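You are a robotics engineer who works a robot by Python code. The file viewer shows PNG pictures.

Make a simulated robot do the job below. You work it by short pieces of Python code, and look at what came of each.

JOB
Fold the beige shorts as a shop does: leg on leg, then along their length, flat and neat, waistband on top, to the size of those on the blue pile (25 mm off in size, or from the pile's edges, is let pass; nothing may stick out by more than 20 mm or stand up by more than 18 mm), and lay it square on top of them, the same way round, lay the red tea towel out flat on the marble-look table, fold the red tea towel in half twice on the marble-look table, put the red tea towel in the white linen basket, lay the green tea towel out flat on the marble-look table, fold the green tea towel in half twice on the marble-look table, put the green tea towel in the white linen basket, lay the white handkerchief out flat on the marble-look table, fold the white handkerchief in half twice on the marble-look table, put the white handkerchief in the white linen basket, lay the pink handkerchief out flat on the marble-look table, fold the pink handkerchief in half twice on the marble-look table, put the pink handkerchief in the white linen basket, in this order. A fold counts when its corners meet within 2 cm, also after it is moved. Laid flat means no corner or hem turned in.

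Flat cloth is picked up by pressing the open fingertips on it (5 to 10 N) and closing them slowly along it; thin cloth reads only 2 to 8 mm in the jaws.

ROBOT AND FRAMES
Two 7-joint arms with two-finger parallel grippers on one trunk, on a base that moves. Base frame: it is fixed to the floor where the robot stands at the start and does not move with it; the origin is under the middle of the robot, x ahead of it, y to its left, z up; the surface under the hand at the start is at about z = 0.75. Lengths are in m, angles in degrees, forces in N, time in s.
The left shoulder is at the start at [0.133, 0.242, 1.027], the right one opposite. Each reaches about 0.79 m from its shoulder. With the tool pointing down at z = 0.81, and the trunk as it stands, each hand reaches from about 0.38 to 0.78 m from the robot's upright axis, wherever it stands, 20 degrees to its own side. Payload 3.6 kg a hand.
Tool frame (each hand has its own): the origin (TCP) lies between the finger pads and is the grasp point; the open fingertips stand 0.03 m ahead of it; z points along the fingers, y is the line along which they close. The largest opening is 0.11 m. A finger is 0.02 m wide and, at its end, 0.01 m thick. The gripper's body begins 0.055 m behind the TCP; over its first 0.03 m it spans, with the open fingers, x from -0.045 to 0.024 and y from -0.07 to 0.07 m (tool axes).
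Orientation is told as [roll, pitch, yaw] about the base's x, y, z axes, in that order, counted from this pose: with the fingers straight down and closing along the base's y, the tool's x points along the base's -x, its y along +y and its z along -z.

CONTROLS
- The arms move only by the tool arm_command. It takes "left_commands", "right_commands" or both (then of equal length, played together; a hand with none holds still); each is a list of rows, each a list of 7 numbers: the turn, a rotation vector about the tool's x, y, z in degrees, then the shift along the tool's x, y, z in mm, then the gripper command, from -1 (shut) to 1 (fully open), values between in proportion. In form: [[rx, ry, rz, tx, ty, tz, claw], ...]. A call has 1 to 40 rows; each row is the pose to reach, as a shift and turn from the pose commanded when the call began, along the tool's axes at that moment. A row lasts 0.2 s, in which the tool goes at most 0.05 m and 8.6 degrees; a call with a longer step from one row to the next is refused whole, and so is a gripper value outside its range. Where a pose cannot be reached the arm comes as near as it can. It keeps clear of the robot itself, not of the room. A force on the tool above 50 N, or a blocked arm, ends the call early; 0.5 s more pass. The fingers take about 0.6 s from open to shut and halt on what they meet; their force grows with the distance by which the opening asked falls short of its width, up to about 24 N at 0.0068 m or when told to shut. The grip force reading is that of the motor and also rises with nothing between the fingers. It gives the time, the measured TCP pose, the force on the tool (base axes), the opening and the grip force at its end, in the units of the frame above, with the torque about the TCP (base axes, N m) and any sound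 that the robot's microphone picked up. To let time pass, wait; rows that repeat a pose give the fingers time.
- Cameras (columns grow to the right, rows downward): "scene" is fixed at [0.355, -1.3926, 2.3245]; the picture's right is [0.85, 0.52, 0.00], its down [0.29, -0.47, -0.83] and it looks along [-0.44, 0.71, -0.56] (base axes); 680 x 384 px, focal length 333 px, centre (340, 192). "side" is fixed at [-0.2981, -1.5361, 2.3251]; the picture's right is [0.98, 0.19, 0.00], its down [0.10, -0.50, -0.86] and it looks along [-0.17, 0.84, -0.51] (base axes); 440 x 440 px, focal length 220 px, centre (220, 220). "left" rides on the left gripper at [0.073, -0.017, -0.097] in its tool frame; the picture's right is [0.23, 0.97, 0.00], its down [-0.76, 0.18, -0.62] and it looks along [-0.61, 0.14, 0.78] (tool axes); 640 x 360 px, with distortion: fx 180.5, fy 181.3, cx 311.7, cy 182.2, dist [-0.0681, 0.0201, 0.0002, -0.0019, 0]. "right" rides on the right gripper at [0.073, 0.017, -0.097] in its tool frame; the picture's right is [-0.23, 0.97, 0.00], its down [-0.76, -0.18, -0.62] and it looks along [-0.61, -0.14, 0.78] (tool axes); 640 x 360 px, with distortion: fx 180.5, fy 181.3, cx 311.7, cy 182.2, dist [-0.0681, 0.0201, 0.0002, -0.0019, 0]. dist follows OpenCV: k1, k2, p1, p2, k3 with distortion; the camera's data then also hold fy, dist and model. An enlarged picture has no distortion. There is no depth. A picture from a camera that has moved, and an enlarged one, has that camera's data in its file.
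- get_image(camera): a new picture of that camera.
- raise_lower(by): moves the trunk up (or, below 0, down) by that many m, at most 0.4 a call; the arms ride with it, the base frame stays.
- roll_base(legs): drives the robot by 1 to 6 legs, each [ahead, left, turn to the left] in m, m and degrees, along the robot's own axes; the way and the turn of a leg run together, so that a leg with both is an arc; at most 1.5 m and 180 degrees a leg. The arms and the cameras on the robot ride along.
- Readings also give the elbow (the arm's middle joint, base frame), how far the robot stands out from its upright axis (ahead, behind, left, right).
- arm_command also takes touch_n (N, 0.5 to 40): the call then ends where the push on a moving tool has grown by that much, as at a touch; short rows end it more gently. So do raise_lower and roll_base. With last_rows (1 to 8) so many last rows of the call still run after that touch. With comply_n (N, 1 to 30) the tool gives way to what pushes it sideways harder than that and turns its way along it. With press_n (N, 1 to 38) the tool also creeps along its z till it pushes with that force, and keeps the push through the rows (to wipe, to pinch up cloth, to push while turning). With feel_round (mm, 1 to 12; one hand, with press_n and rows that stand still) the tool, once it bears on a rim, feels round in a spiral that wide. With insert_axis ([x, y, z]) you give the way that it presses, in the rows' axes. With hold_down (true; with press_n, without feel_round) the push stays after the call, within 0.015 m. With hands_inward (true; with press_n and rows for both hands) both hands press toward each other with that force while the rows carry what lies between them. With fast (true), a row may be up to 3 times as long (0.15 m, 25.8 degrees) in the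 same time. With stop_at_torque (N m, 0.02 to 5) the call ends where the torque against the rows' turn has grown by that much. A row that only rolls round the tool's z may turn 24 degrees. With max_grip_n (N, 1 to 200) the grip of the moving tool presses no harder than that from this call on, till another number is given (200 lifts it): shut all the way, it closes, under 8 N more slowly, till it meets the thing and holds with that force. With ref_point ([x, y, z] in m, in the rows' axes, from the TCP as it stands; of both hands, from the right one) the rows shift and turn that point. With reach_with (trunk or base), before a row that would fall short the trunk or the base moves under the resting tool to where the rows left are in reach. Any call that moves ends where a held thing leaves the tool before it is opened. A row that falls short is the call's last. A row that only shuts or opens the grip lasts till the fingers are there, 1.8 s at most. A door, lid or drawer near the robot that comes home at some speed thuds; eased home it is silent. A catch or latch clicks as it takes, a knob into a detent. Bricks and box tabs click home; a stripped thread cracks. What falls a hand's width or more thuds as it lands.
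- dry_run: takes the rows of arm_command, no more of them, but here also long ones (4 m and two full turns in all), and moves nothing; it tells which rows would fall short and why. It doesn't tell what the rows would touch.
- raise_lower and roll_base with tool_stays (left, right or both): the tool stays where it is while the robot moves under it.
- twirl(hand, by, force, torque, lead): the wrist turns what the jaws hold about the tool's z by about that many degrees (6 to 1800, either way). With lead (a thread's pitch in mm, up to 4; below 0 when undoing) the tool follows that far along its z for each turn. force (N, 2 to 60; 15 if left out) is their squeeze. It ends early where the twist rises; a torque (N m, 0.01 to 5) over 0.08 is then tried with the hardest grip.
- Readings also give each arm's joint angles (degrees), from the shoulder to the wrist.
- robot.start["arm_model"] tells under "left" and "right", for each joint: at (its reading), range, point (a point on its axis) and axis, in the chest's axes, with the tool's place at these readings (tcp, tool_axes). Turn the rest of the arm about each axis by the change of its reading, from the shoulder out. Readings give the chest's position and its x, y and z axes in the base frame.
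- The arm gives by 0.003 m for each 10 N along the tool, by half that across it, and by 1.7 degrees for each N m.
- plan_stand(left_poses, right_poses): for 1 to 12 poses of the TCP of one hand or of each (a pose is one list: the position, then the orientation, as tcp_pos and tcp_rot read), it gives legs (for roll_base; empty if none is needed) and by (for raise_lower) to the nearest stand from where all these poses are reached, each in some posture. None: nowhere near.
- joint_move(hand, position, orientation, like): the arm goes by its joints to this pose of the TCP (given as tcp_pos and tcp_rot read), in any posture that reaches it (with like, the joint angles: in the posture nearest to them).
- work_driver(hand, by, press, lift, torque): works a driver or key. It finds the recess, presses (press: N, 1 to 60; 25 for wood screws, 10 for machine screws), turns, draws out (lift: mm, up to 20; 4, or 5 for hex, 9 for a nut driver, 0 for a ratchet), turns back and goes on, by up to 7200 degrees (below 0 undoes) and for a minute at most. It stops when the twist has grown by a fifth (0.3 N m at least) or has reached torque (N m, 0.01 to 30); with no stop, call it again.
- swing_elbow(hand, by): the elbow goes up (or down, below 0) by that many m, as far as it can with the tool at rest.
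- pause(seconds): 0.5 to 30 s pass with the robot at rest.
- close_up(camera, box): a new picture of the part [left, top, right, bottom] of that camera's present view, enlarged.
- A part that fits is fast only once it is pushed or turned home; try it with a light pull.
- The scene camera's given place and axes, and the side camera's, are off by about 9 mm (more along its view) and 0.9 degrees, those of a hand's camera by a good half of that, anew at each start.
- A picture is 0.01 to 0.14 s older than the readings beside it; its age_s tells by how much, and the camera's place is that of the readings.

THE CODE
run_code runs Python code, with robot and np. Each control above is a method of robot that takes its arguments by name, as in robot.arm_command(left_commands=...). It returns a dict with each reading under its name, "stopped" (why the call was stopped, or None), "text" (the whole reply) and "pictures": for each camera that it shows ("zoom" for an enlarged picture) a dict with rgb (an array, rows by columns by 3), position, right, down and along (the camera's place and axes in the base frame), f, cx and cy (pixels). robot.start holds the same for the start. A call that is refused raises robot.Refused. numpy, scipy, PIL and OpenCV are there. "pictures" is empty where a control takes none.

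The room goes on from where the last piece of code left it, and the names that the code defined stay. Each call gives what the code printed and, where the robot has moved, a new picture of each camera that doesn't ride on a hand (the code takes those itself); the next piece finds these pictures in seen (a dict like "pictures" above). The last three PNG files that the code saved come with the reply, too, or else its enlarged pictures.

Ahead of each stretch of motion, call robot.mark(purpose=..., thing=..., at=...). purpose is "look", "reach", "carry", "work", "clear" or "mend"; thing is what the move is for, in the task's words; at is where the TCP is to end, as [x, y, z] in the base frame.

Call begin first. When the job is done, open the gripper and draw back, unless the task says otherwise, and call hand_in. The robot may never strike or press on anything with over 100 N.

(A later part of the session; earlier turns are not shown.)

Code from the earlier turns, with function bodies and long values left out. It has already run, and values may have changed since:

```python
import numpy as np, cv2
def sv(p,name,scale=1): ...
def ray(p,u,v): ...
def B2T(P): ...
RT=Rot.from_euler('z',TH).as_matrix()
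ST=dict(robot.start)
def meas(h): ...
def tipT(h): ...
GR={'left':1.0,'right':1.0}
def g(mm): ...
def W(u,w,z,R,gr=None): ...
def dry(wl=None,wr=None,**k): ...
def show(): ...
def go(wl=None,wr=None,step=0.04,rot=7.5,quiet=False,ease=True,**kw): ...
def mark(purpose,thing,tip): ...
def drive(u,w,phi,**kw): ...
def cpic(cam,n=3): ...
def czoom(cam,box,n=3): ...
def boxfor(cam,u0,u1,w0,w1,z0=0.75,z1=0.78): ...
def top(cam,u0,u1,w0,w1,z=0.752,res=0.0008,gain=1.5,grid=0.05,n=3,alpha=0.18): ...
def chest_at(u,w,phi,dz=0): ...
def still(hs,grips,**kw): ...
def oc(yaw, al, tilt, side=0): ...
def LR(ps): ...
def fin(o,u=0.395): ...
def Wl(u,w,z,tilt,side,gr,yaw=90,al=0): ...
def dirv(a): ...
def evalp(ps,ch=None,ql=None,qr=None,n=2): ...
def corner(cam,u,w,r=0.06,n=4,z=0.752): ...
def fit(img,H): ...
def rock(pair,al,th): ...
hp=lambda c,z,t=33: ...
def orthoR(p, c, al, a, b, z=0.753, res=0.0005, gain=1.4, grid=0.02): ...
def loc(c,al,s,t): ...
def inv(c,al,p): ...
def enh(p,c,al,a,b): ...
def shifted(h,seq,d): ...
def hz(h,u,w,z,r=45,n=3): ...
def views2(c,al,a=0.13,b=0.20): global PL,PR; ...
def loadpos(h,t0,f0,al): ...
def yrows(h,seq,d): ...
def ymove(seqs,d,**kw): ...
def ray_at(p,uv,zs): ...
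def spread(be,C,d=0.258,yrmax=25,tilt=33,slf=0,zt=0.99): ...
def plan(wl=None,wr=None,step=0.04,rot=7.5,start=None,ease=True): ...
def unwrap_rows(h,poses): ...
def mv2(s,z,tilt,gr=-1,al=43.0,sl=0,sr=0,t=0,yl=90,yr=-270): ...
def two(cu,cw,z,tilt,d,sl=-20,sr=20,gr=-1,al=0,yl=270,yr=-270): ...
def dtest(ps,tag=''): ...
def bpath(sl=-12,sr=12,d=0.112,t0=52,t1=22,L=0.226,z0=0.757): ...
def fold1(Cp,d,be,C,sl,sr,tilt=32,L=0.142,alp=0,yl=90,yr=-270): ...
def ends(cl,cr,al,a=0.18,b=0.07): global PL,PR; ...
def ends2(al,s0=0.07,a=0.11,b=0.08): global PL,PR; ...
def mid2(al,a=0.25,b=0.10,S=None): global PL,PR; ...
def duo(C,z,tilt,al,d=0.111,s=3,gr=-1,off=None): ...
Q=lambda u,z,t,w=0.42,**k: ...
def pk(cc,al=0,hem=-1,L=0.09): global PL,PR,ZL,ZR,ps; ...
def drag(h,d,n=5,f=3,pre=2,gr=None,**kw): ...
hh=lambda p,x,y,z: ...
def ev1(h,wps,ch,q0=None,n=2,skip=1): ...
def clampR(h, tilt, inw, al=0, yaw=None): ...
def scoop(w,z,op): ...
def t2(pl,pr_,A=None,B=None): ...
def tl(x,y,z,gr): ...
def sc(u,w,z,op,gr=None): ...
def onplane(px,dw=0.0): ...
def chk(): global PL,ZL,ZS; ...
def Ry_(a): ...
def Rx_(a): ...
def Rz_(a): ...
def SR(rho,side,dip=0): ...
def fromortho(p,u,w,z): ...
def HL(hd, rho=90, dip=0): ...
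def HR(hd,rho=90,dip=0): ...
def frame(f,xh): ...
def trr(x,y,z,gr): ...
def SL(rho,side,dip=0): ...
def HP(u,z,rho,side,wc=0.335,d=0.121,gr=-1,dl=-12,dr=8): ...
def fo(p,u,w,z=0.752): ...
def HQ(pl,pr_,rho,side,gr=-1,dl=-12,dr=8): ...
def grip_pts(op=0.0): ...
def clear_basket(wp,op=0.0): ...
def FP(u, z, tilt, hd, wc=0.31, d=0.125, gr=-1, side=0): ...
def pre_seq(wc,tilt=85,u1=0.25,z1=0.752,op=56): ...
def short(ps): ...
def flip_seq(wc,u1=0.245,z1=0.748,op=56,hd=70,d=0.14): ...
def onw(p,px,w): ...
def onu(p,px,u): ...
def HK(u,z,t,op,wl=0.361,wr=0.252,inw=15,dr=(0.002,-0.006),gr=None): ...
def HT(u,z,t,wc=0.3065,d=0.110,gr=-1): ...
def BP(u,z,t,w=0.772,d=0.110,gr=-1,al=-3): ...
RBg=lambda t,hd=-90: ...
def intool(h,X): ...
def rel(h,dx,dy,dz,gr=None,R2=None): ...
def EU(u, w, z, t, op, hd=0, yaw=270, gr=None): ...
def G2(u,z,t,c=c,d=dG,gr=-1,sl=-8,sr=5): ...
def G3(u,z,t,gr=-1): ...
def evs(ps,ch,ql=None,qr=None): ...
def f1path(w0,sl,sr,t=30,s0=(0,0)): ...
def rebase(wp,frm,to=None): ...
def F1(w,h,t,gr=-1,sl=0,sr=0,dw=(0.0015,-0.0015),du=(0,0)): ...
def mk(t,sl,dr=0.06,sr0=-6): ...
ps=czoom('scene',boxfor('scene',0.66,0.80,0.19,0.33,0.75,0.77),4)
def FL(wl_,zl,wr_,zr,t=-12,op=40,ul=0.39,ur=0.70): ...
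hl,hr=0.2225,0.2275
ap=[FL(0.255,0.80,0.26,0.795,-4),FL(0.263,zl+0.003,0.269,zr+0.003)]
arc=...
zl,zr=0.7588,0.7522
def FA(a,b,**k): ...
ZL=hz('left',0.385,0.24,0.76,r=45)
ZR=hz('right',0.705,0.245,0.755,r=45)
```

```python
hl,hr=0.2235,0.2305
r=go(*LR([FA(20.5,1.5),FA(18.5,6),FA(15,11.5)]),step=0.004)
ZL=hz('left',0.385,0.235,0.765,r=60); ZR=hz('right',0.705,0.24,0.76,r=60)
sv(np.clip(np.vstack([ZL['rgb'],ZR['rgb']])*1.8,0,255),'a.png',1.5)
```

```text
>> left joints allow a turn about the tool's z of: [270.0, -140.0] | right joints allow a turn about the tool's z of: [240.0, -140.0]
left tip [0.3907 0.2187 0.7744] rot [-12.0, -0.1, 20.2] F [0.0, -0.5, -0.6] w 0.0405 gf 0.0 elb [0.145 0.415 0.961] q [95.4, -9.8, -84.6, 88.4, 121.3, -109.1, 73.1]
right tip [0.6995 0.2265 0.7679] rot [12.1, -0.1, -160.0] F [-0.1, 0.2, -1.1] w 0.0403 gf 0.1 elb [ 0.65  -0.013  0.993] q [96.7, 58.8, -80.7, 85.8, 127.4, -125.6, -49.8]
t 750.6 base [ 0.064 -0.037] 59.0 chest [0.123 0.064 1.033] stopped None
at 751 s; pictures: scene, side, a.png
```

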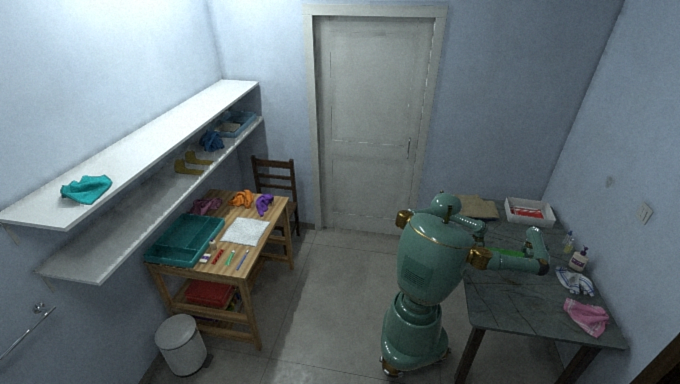

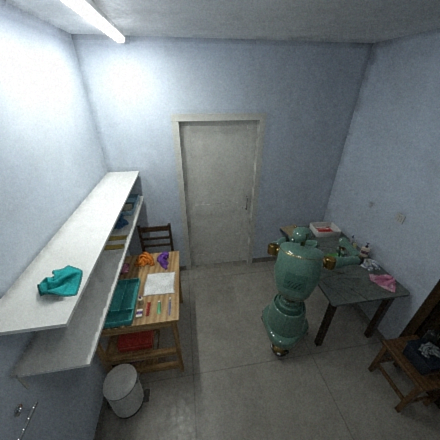

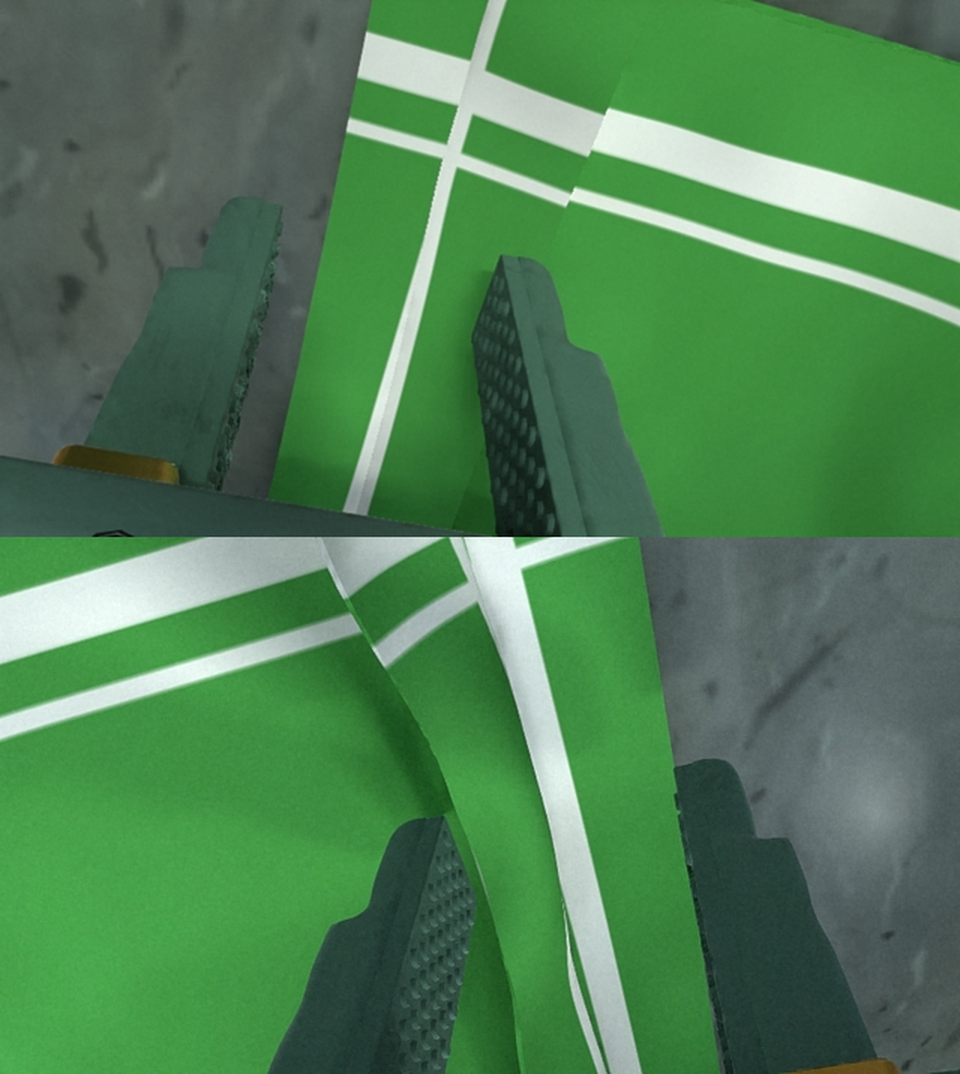

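```python
R_=[FA(8,15)[1],FA(-4,13)[1],FA(-14,8)[1],FA(-20,6)[1]]
L_=[FA(22,20,ul=0.41)[0],FA(32,24,ul=0.44)[0],FA(42,22,ul=0.47)[0],FA(45,16,ul=0.48)[0]]
print(short(list(zip(L_,R_))))
r=go(L_,R_,step=0.008)
PL=cpic('left',2); PR=cpic('right',2)
sv(np.clip(np.vstack([PL['rgb'],PR['rgb']])*1.7,0,255),'a.png',1.5)
ZL=hz('left',0.48,0.235,0.765,r=80); ZR=hz('right',0.66,0.225,0.76,r=80)
sv(np.clip(np.vstack([ZL['rgb'],ZR['rgb']])*1.8,0,255),'b.png',1.5)
sv(top('scene',0.26,0.84,0.1,0.5,res=0.0007,gain=1.5),'c.png',1.2)
```

```text
(4, 'L-', 'left hand would fall short: row 4 (row 4: joint 2 at its end (1 is at the shoulder); short by 0.006 m and 0.0 degrees; the last pose is in reach with the trunk moved by -0.05 m; with reach_with the robot looks for a place from which the rows are in reach)')
  >> left hand out of reach, approached as far as the arm can: row 14 (row 14: joint 2 at its end (1 is at the shoulder); short by 0.005 m and 0.0 degrees) | left joints allow a turn about the tool's z of: [220.0, -120.0] | right joints allow a turn about the tool's z of: [230.0, -140.0]
left tip [0.475  0.2492 0.782 ] rot [-12.2, 0.2, 20.0] F [0.0, -0.6, -0.5] w 0.0405 gf 0.1 elb [0.193 0.361 1.006] q [103.9, -23.6, -90.5, 54.6, 129.4, -102.6, 50.2]
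right tip [0.6999 0.1907 0.7626] rot [12.0, 0.4, -160.0] F [-0.4, 0.3, -0.9] w 0.0403 gf 0.1 elb [ 0.652 -0.049  0.995] q [94.4, 65.2, -80.2, 92.6, 125.7, -123.2, -50.7]
t 753.8 base [ 0.064 -0.037] 59.0 chest [0.123 0.063 1.034] stopped None
at 754 s; pictures: scene, side, a.png, b.png, c.png
```

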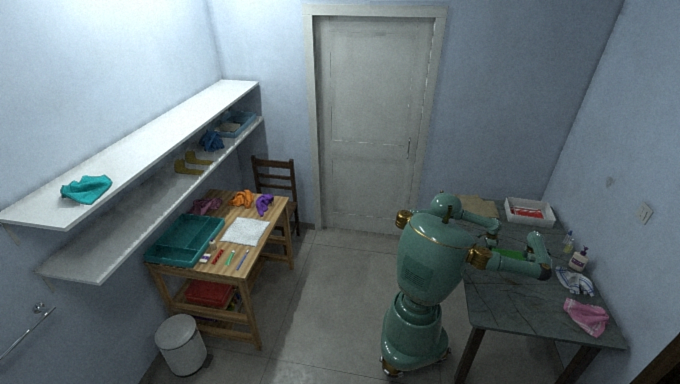

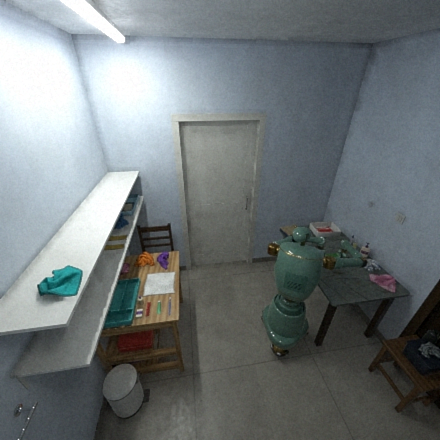

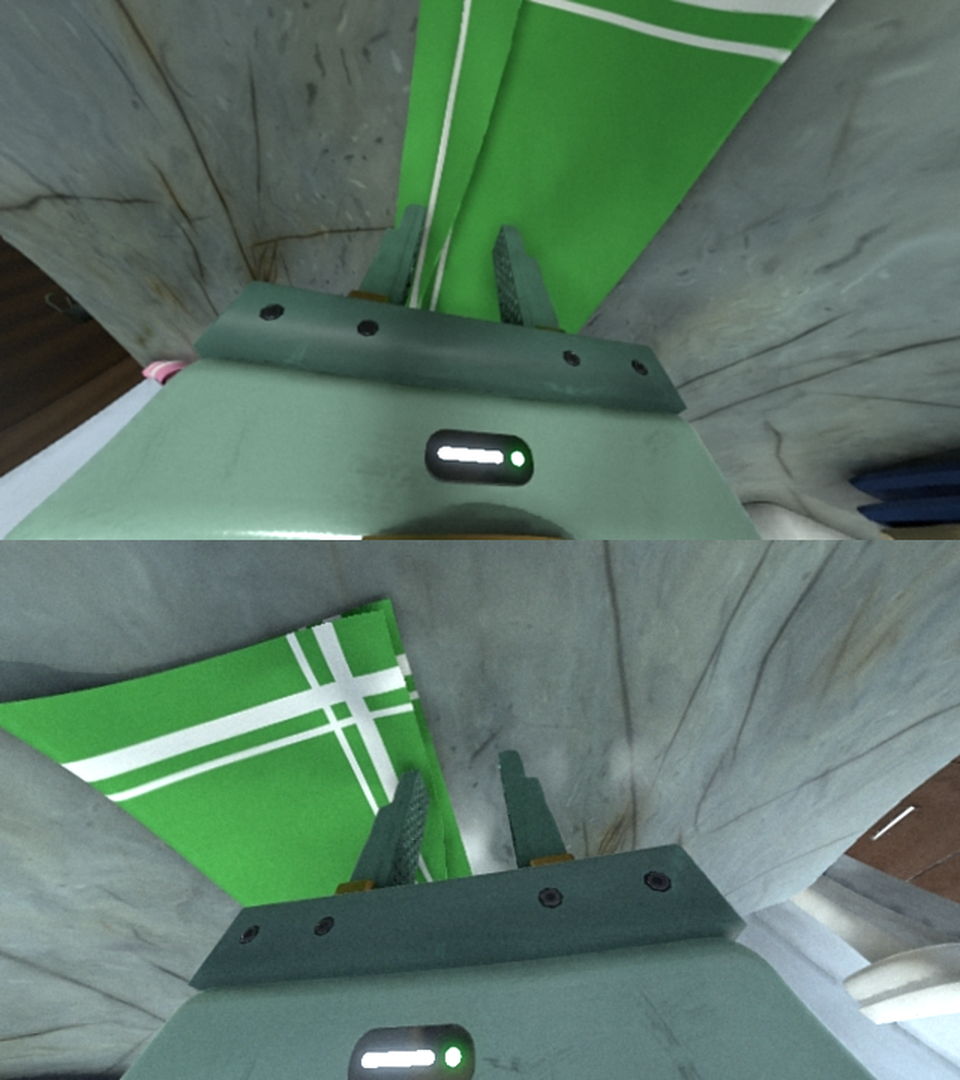

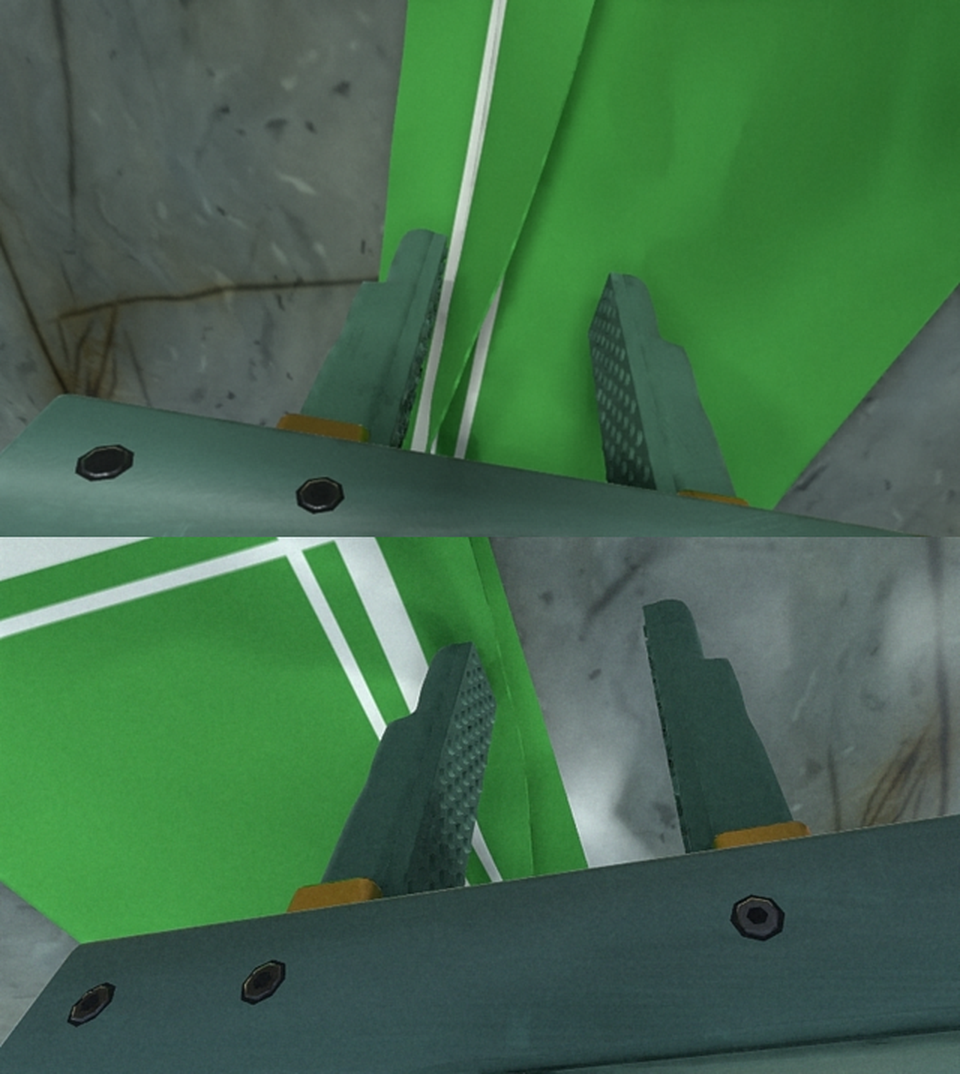

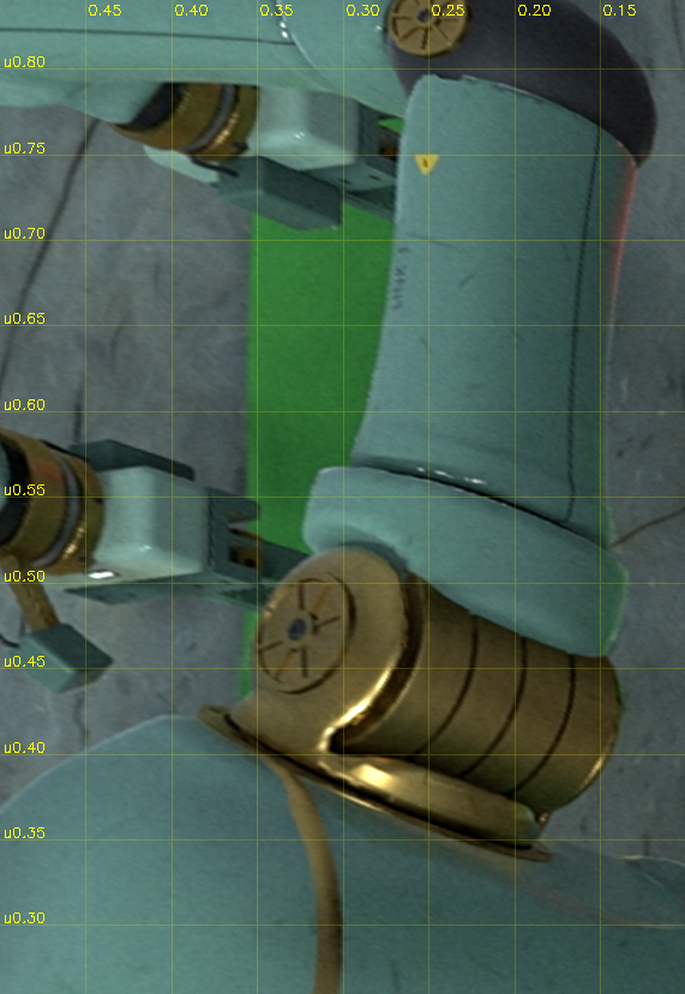

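```python
def oncyl(p,x,y,wh,zh,r=0.026):
    o=B2T(p['position']); d=B2T(ray(p,x/1.5,y/1.5)); a=d[1]**2+d[2]**2; b=2*(d[1]*(o[1]-wh)+d[2]*(o[2]-zh)); c_=(o[1]-wh)**2+(o[2]-zh)**2-r*r
    D=b*b-4*a*c_
    if D<0: return None
    X=o+d*(-b-np.sqrt(D))/(2*a); return np.round(X,4),round(np.degrees(np.arctan2(X[2]-zh,X[1]-wh)))
for px in[(500,10),(470,180),(440,330),(420,440)]: print('hinge',hh(ZL,*px,0.761))
for px in[(596,5),(556,125),(528,200),(503,280),(470,365),(435,445)]: print(px,oncyl(ZL,*px,0.2255,0.761))
print(np.round(B2T(ZL['position']),3))
```

```text
hinge [0.4153 0.2247 0.761 ]
hinge [0.4554 0.2249 0.761 ]
hinge [0.5056 0.2241 0.761 ]
hinge [0.5566 0.2239 0.761 ]
(596, 5) (array([0.4077, 0.2471, 0.7755]), 34)
(556, 125) (array([0.4311, 0.2456, 0.7775]), 39)
(528, 200) (array([0.4485, 0.2438, 0.7795]), 45)
(503, 280) (array([0.4704, 0.2427, 0.7805]), 49)
(470, 365) (array([0.4983, 0.2396, 0.7828]), 57)
(435, 445) (array([0.5311, 0.2348, 0.7853]), 69)
[0.398 0.261 0.912]
at 754 s; pictures: none, as the robot has not moved
```

```python
hl=0.2245
L_=[FA(42,14,ul=0.44)[0],FA(36,4,ul=0.40)[0]]+[FA(a,b,ul=0.392)[0] for a,b in[(28,3),(21,4.5),(17,9),(12,13.5),(5,15),(-5,13),(-14,8),(-20,6)]]
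r=dry(L_,None)
if 'every row' in r['text']:
    r=go(L_[:2],None,step=0.02,quiet=True)
    r=go(L_[2:],None,step=0.007)
    PL=cpic('left',2); PR=cpic('right',2)
    sv(np.clip(np.vstack([PL['rgb'],PR['rgb']])*1.7,0,255),'a.png',1.5)
```

```text
dry 6 rows: every row is in reach
  >> left joints allow a turn about the tool's z of: [260.0, -140.0]
  >> left joints allow a turn about the tool's z of: [270.0, -130.0]
left tip [0.3916 0.1843 0.7692] rot [-12.3, 0.3, 20.0] F [-0.1, -0.3, -0.8] w 0.0405 gf 0.0 elb [0.162 0.405 1.006] q [104.8, -13.7, -94.7, 88.4, 123.7, -93.2, 69.5]
right tip [0.6999 0.1909 0.7623] rot [12.0, 0.4, -160.0] F [-0.2, 0.4, -1.1] w 0.0403 gf 0.0 elb [ 0.652 -0.049  0.995] q [94.4, 65.2, -80.2, 92.6, 125.7, -123.2, -50.7]
t 757.8 base [ 0.064 -0.037] 59.0 chest [0.123 0.064 1.034] stopped None
at 758 s; pictures: scene, side, a.png
```

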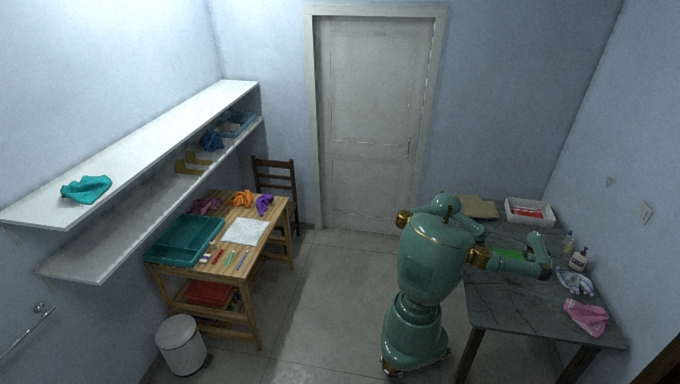

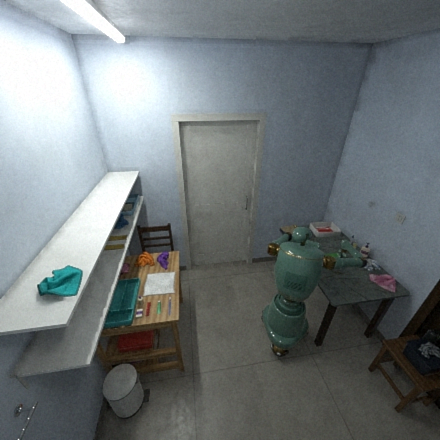

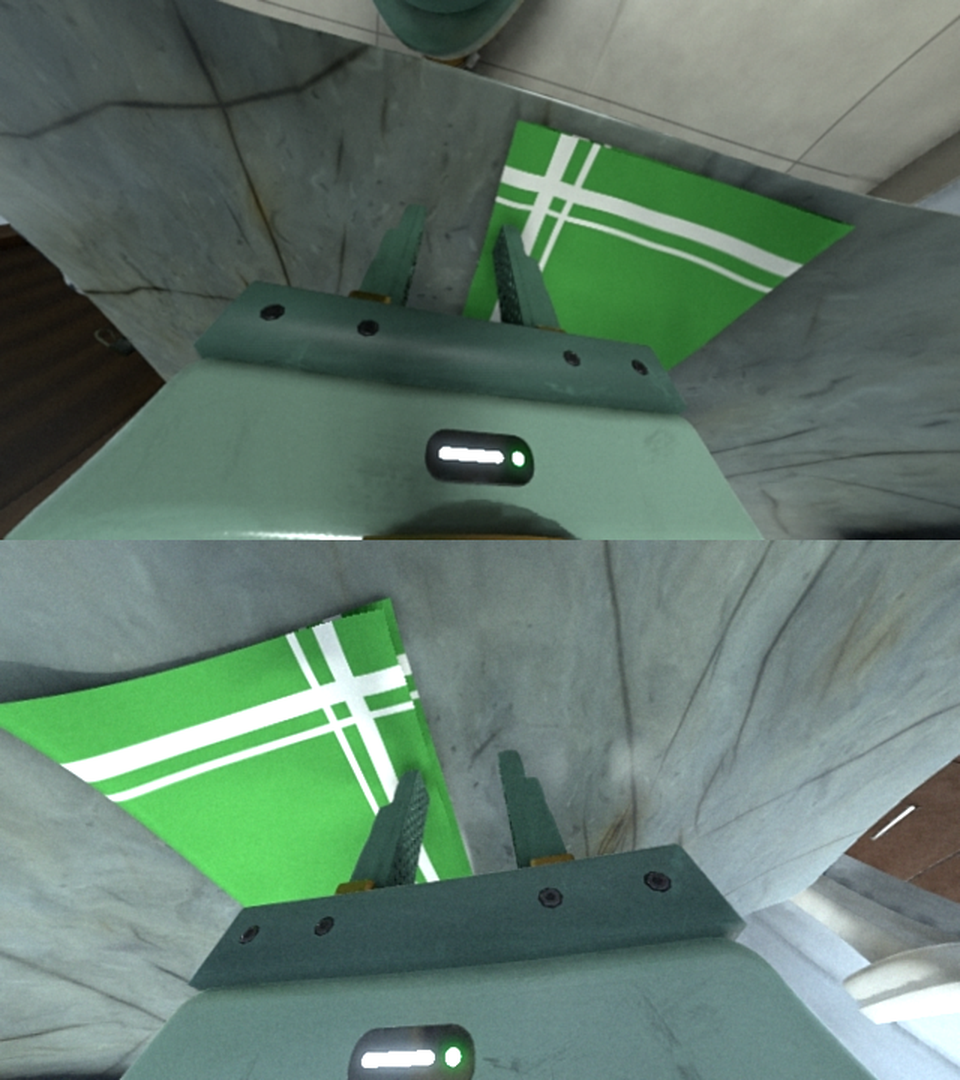

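```python
B2=(-0.245,0.28,0)
def EC(u,z,t,op,wl=0.335,wr=0.225,hd=10,dl=(0,0),dr=(0.002,-0.006),gr=None):
    return (EU(u+dl[0],wl,z+dl[1],t,op,-hd,270,gr),EU(u+dr[0],wr,z+dr[1],t,op,hd,-270,gr))
seq=[EC(0.33,0.85,45,46,0.345,0.215),EC(0.30,0.79,66,50),EC(0.3475,0.759,68,50),EC(0.3115,0.758,68,50),EC(0.31,0.76,68,2)]
print(evs(seq,chest_at(*B2)))
pre=tuple(rebase(w_,B2) for w_ in EC(0.32,0.865,45,46,0.35,0.21))
a,b=tipT('left'),tipT('right')
Pm=[(W(a[0],a[1]+0.015,0.81,oc(270,90,-8),g(42)),W(b[0]-0.01,b[1]+0.015,0.81,oc(-270,90,-8),g(42))),pre]
print([np.round(B2T(w_[0]),3) for w_ in pre]); print(evalp(Pm,n=4)); r=dtest(Pm)
```

```text
l e0.000@1 marg [56, 47, 26, 12, 94, 49, 114] r e0.000@1 marg [84, 53, 46, 12, 94, 48, 135] gap 0.142
[array([0.284, 0.472, 0.849]), array([0.41 , 0.398, 0.843])]
 l e0.000/0 marg [57, 9, 52, 12, 37, 51, 97] minelbz 1.00 r e0.000/0 marg [70, 56, 67, 12, 32, 37, 122] minelbz 0.96 gap 0.170
 13 every row is in reach
at 758 s; pictures: scene, side
```

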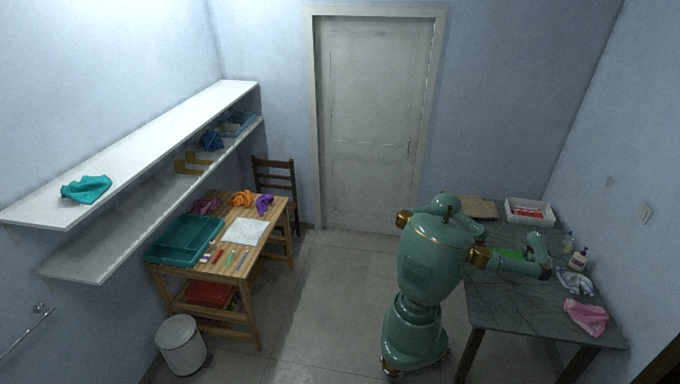

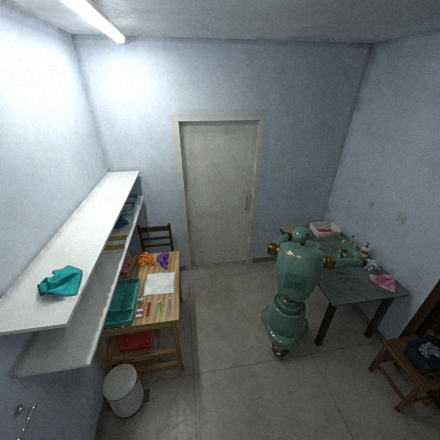

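```python
mark('reach','green tea towel',(0.31,0.28,0.85))
r=go(*LR(Pm),quiet=True)
drive(*B2)
sv(top('scene',0.26,0.84,0.1,0.5,res=0.0006,gain=1.5),'a.png',1.2)
PL=cpic('left',3); PR=cpic('right',3)
cc=np.array([0.40,0.28])
sv(np.hstack([orthoR(PL,cc,0,0.11,0.11,z=0.759,res=0.0004),orthoR(PR,cc,0,0.11,0.11,z=0.753,res=0.0004)]),'b.png',1.2)
```

```text
>> left joints allow a turn about the tool's z of: [240.0, -140.0] | right joints allow a turn about the tool's z of: [200.0, -230.0]
  >> cut short: leg 1
left tip [0.3049 0.344  0.8487] rot [45.4, 0.0, -80.0] F [0.2, 0.8, -1.5] w 0.0465 gf 0.1 elb [0.168 0.658 1.044] q [112.9, 31.9, -99.5, 131.8, 73.7, -101.3, 36.6]
right tip [0.3061 0.1979 0.8442] rot [-45.1, -0.1, 119.8] F [0.0, -0.2, -1.0] w 0.0463 gf 0.1 elb [ 0.16  -0.116  0.968] q [95.4, 33.8, -82.8, 132.3, 74.4, -114.4, 31.1]
t 764.0 base [-0.242  0.275] 0.2 chest [-0.128  0.274  1.033] stopped None
at 764 s; pictures: scene, side, a.png, b.png
```

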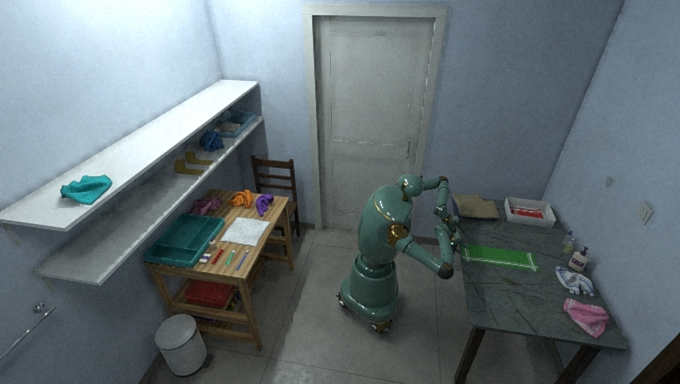

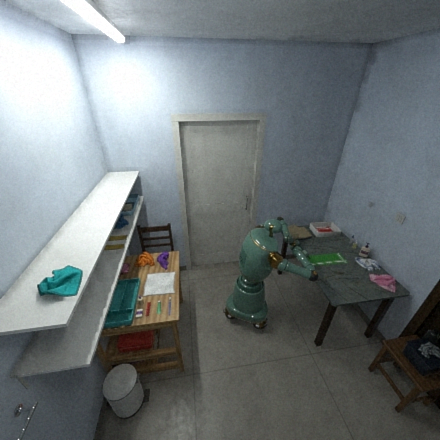

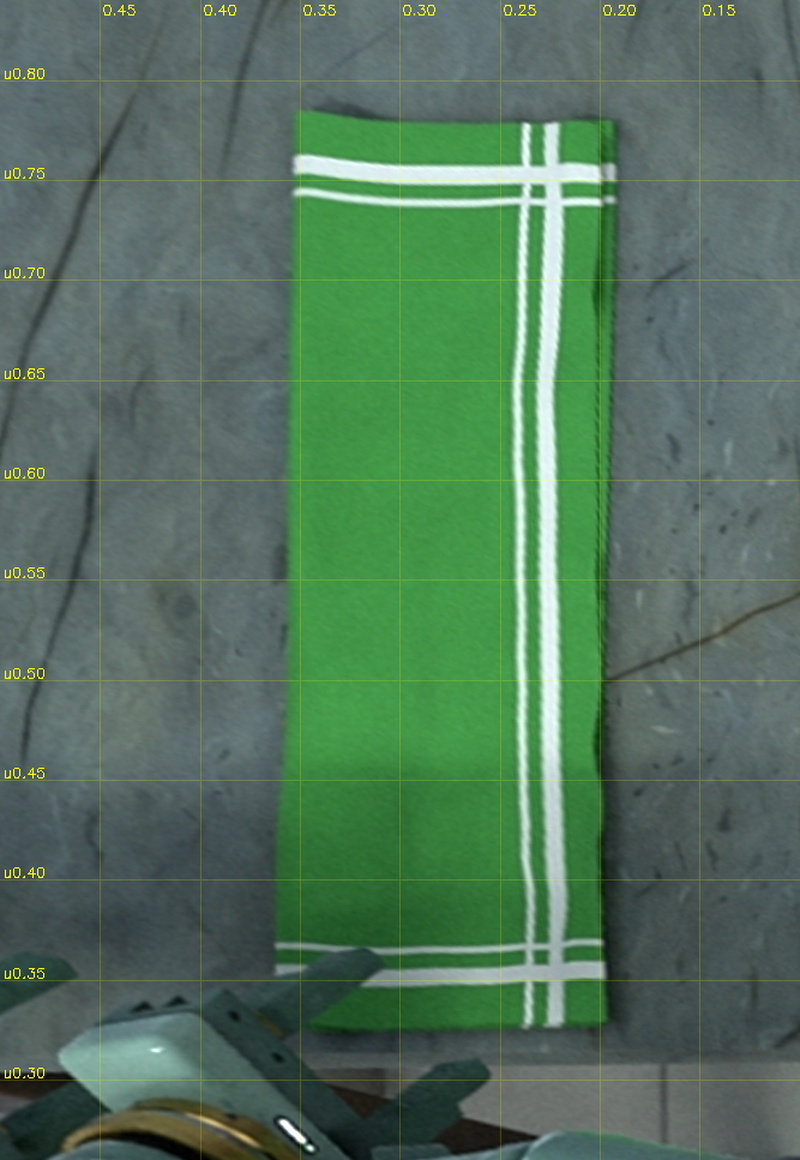

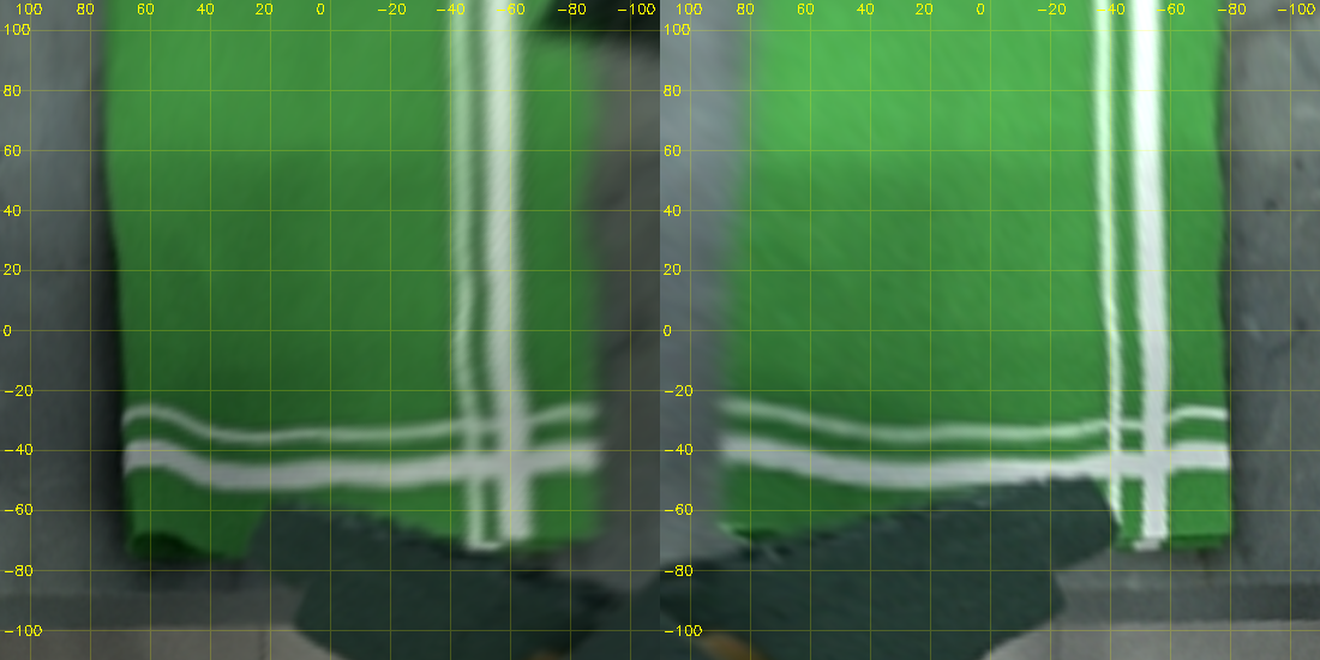

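```python
def EC(u,z,t,op,wl=0.338,wr=0.215,hd=10,dl=(0,0),dr=(0.002,-0.006),gr=None):
    return (EU(u+dl[0],wl,z+dl[1],t,op,-hd,270,gr),EU(u+dr[0],wr,z+dr[1],t,op,hd,-270,gr))
ap=[EC(0.302,0.80,62,52),EC(0.318,0.772,68,52),EC(0.346,0.7635,68,52)]
print(short(ap+[EC(0.3115,0.758,68,52),EC(0.31,0.76,68,2)]))
mark('reach','green tea towel',(0.34,0.277,0.76))
r=go(*LR(ap),step=0.025)
F0={h:np.array(ST[h+'_force']) for h in('left','right')}
ZL=hz('left',0.335,0.338,0.755,r=70); ZR=hz('right',0.335,0.215,0.75,r=70)
sv(np.clip(np.vstack([ZL['rgb'],ZR['rgb']])*1.8,0,255),'a.png',1.5)
```

```text
(8, '--', 'every row is in reach')
  >> left joints allow a turn about the tool's z of: [260.0, -230.0] | right joints allow a turn about the tool's z of: [230.0, -260.0]
left tip [0.3358 0.3402 0.74  ] rot [68.1, 0.1, -80.0] F [0.6, 0.7, -2.0] w 0.0525 gf 0.1 elb [0.169 0.632 0.951] q [96.1, 26.2, -120.4, 120.3, 23.1, -101.7, 54.6]
right tip [0.3379 0.213  0.7331] rot [-68.1, 0.0, 120.0] F [-0.2, -0.2, -1.0] w 0.0503 gf 0.0 elb [ 0.142 -0.101  0.897] q [82.5, 30.4, -106.4, 119.0, 15.9, -98.1, 40.7]
t 765.9 base [-0.242  0.275] 0.2 chest [-0.129  0.274  1.034] stopped None
at 766 s; pictures: scene, side, a.png
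```

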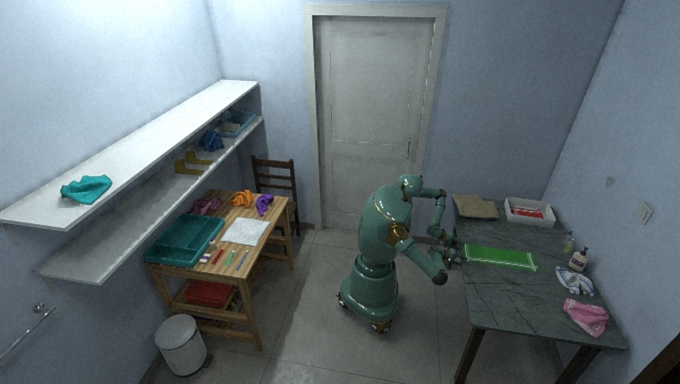

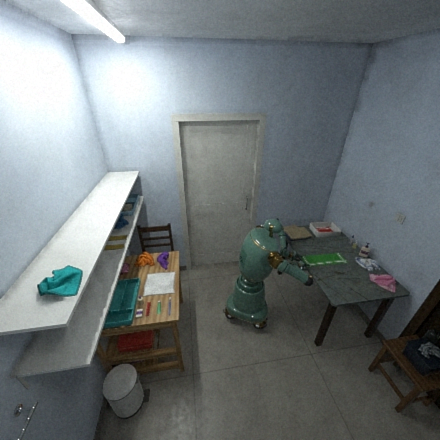

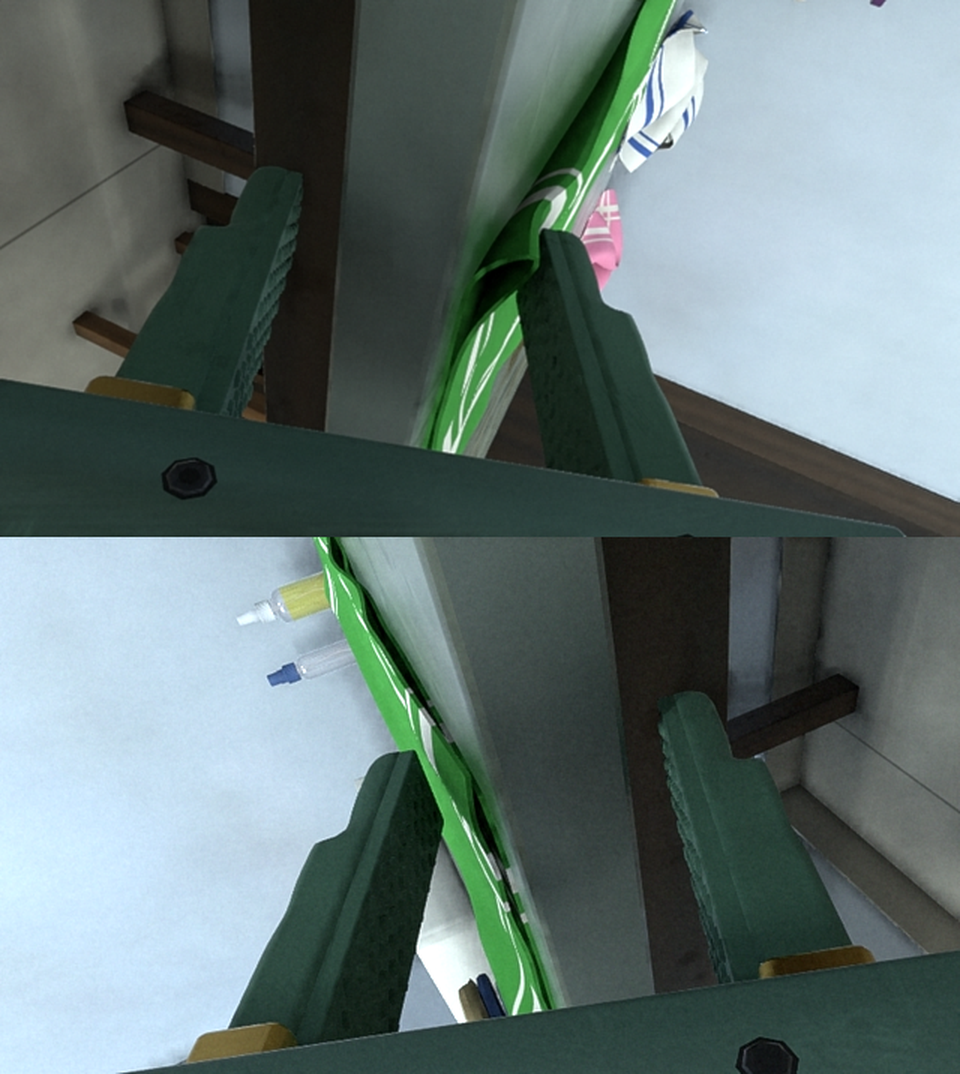

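```python
def upad(h):
    p,R=meas(h); y=R[:,1]*np.sign(R[2,1]); return np.round(B2T(p+0.03*R[:,2]+y*ST[h+'_grip_width']/2),4)
def mv(h,du=0,dw=0,dz=0,gr=None):
    p,R=meas(h); return (p+0.03*R[:,2]+RT@np.array([du,dw,dz])/1000,R,GR[h] if gr is None else gr)
print(upad('left'),upad('right'),F0)
r=go([mv('left',dz=-7)],[mv('right',dz=-6)],step=0.0012,ease=False,touch_n=2.0,quiet=True)
print(upad('left'),upad('right'),ST['left_force'],ST['right_force'],ST['stopped'])
```

```text
[0.3455 0.3385 0.7644] [0.3472 0.2146 0.7564] {'left': array([ 0.6,  0.7, -2. ]), 'right': array([-0.2, -0.2, -1. ])}
  >> left joints allow a turn about the tool's z of: [260.0, -230.0] | right joints allow a turn about the tool's z of: [230.0, -260.0] | stopped in row 6 (left hand): the force on the tool changed by as much as was asked; the commanded pose now lies on the row's line, as far along as the tool got
[0.3464 0.3381 0.7581] [0.347  0.2149 0.7512] [0.4, 0.9, 0.4] [0.1, -0.2, -0.2] stopped in row 6 (left hand): the force on the tool changed by as much as was asked; the commanded pose now lies on the row's line, as far along as the tool got
at 768 s; pictures: scene, side
```

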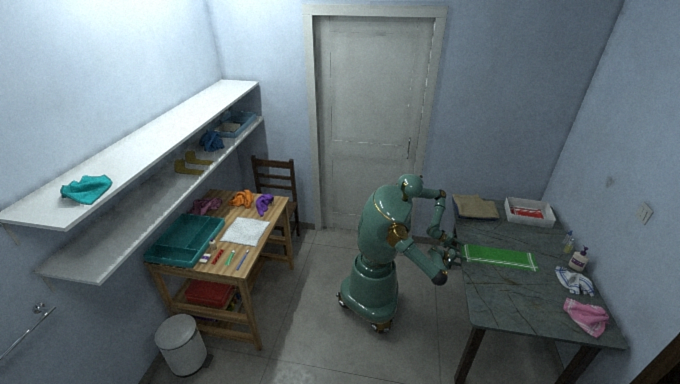

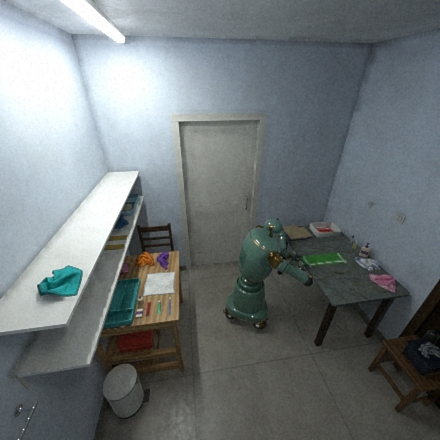

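```python
def EC2(u,op,dz=0,gr=None,t=68): return (EU(u,0.338,0.7577+dz,t,op,-10,270,gr),EU(u+0.0012,0.215,0.7504+dz,t,op,10,-270,gr))
def EC3(u,opl,opr,dz=0): return (EU(u,0.338,0.7577+dz,68,opl,-10,270,g(52)),EU(u+0.0012,0.215,0.7504+dz,68,opr,10,-270,g(52)))
mark('work','green tea towel',(0.311,0.277,0.755))
r=go(*LR([EC3(0.344,52.5,50.3),EC3(0.3115,52.5,50.3)]),step=0.007)
print(upad('left'),upad('right'))
ZL=hz('left',0.305,0.338,0.75,r=60); ZR=hz('right',0.305,0.215,0.745,r=60)
sv(np.clip(np.vstack([ZL['rgb'],ZR['rgb']])*1.8,0,255),'a.png',1.5)
```

```text
>> left joints allow a turn about the tool's z of: [260.0, -230.0] | right joints allow a turn about the tool's z of: [230.0, -260.0]
left tip [0.3013 0.3401 0.7333] rot [67.8, -0.2, -79.9] F [0.7, 0.8, -2.5] w 0.0525 gf 0.1 elb [0.159 0.637 0.926] q [90.7, 27.1, -118.9, 124.8, 22.7, -109.3, 55.8]
right tip [0.304  0.2134 0.7277] rot [-68.0, 0.0, 120.0] F [-0.1, -0.4, -0.9] w 0.0503 gf 0.1 elb [ 0.129 -0.102  0.876] q [77.5, 30.9, -105.7, 123.4, 14.4, -104.5, 41.6]
t 769.7 base [-0.242  0.275] 0.2 chest [-0.129  0.274  1.034] stopped None
[0.3111 0.3385 0.7576] [0.3133 0.215  0.751 ]
at 770 s; pictures: scene, side, a.png
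```

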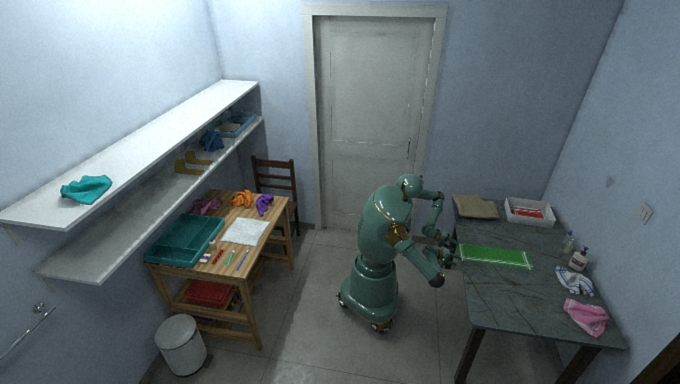

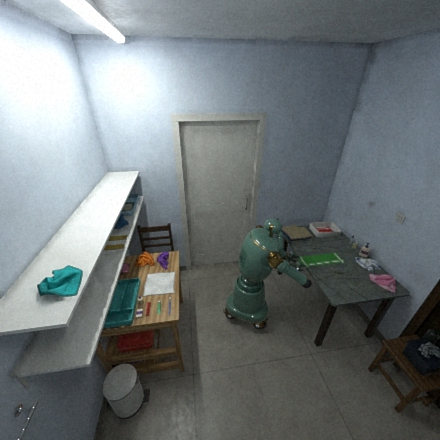

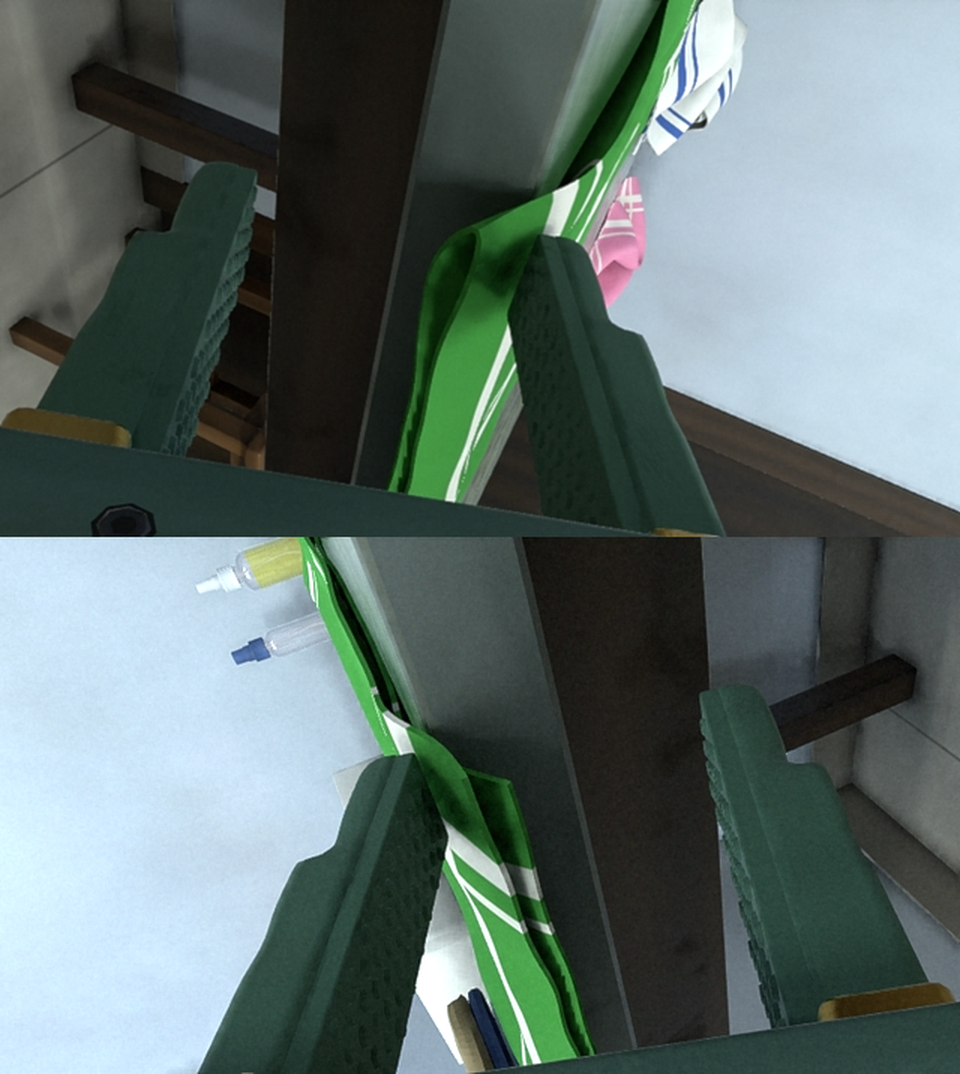

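```python
cl=[EC2(0.311,38,0.0008),EC2(0.311,26,0.001),EC2(0.3108,14,0.001),EC2(0.3106,3,0.0012,gr=g(14))]
r=go(*LR(cl),step=0.006,ease=False,quiet=True)
r=still(['left','right'],[-1],max_grip_n=200); show()
ZL=hz('left',0.305,0.338,0.755,r=60); ZR=hz('right',0.305,0.215,0.75,r=60)
sv(np.clip(np.vstack([ZL['rgb'],ZR['rgb']])*1.8,0,255),'a.png',1.5)
sv(top('scene',0.26,0.84,0.1,0.5,res=0.0006,gain=1.5),'b.png',1.0)
```

```text
>> left joints allow a turn about the tool's z of: [260.0, -230.0] | right joints allow a turn about the tool's z of: [230.0, -260.0]
  >> left_mean force: [0.63, 0.85, -2.16] | right_mean force: [0.17, -0.26, 0.99] | left joints allow a turn about the tool's z of: [260.0, -230.0] | right joints allow a turn about the tool's z of: [230.0, -260.0]
left tip [0.3102 0.3379 0.7569] rot [67.6, 0.2, -80.0] F [0.7, 0.9, -2.3] w 0.0 gf 16.8 elb [0.165 0.638 0.945] q [94.4, 27.4, -117.4, 126.5, 26.9, -108.9, 54.2]
right tip [0.3114 0.2155 0.7522] rot [-68.2, -0.1, 120.0] F [0.4, -0.3, 2.5] w 0.002 gf 24.5 elb [ 0.136 -0.103  0.889] q [80.2, 31.1, -103.8, 125.4, 18.6, -105.6, 40.4]
t 772.2 base [-0.242  0.275] 0.2 chest [-0.129  0.274  1.034] stopped None
at 772 s; pictures: scene, side, a.png, b.png
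```

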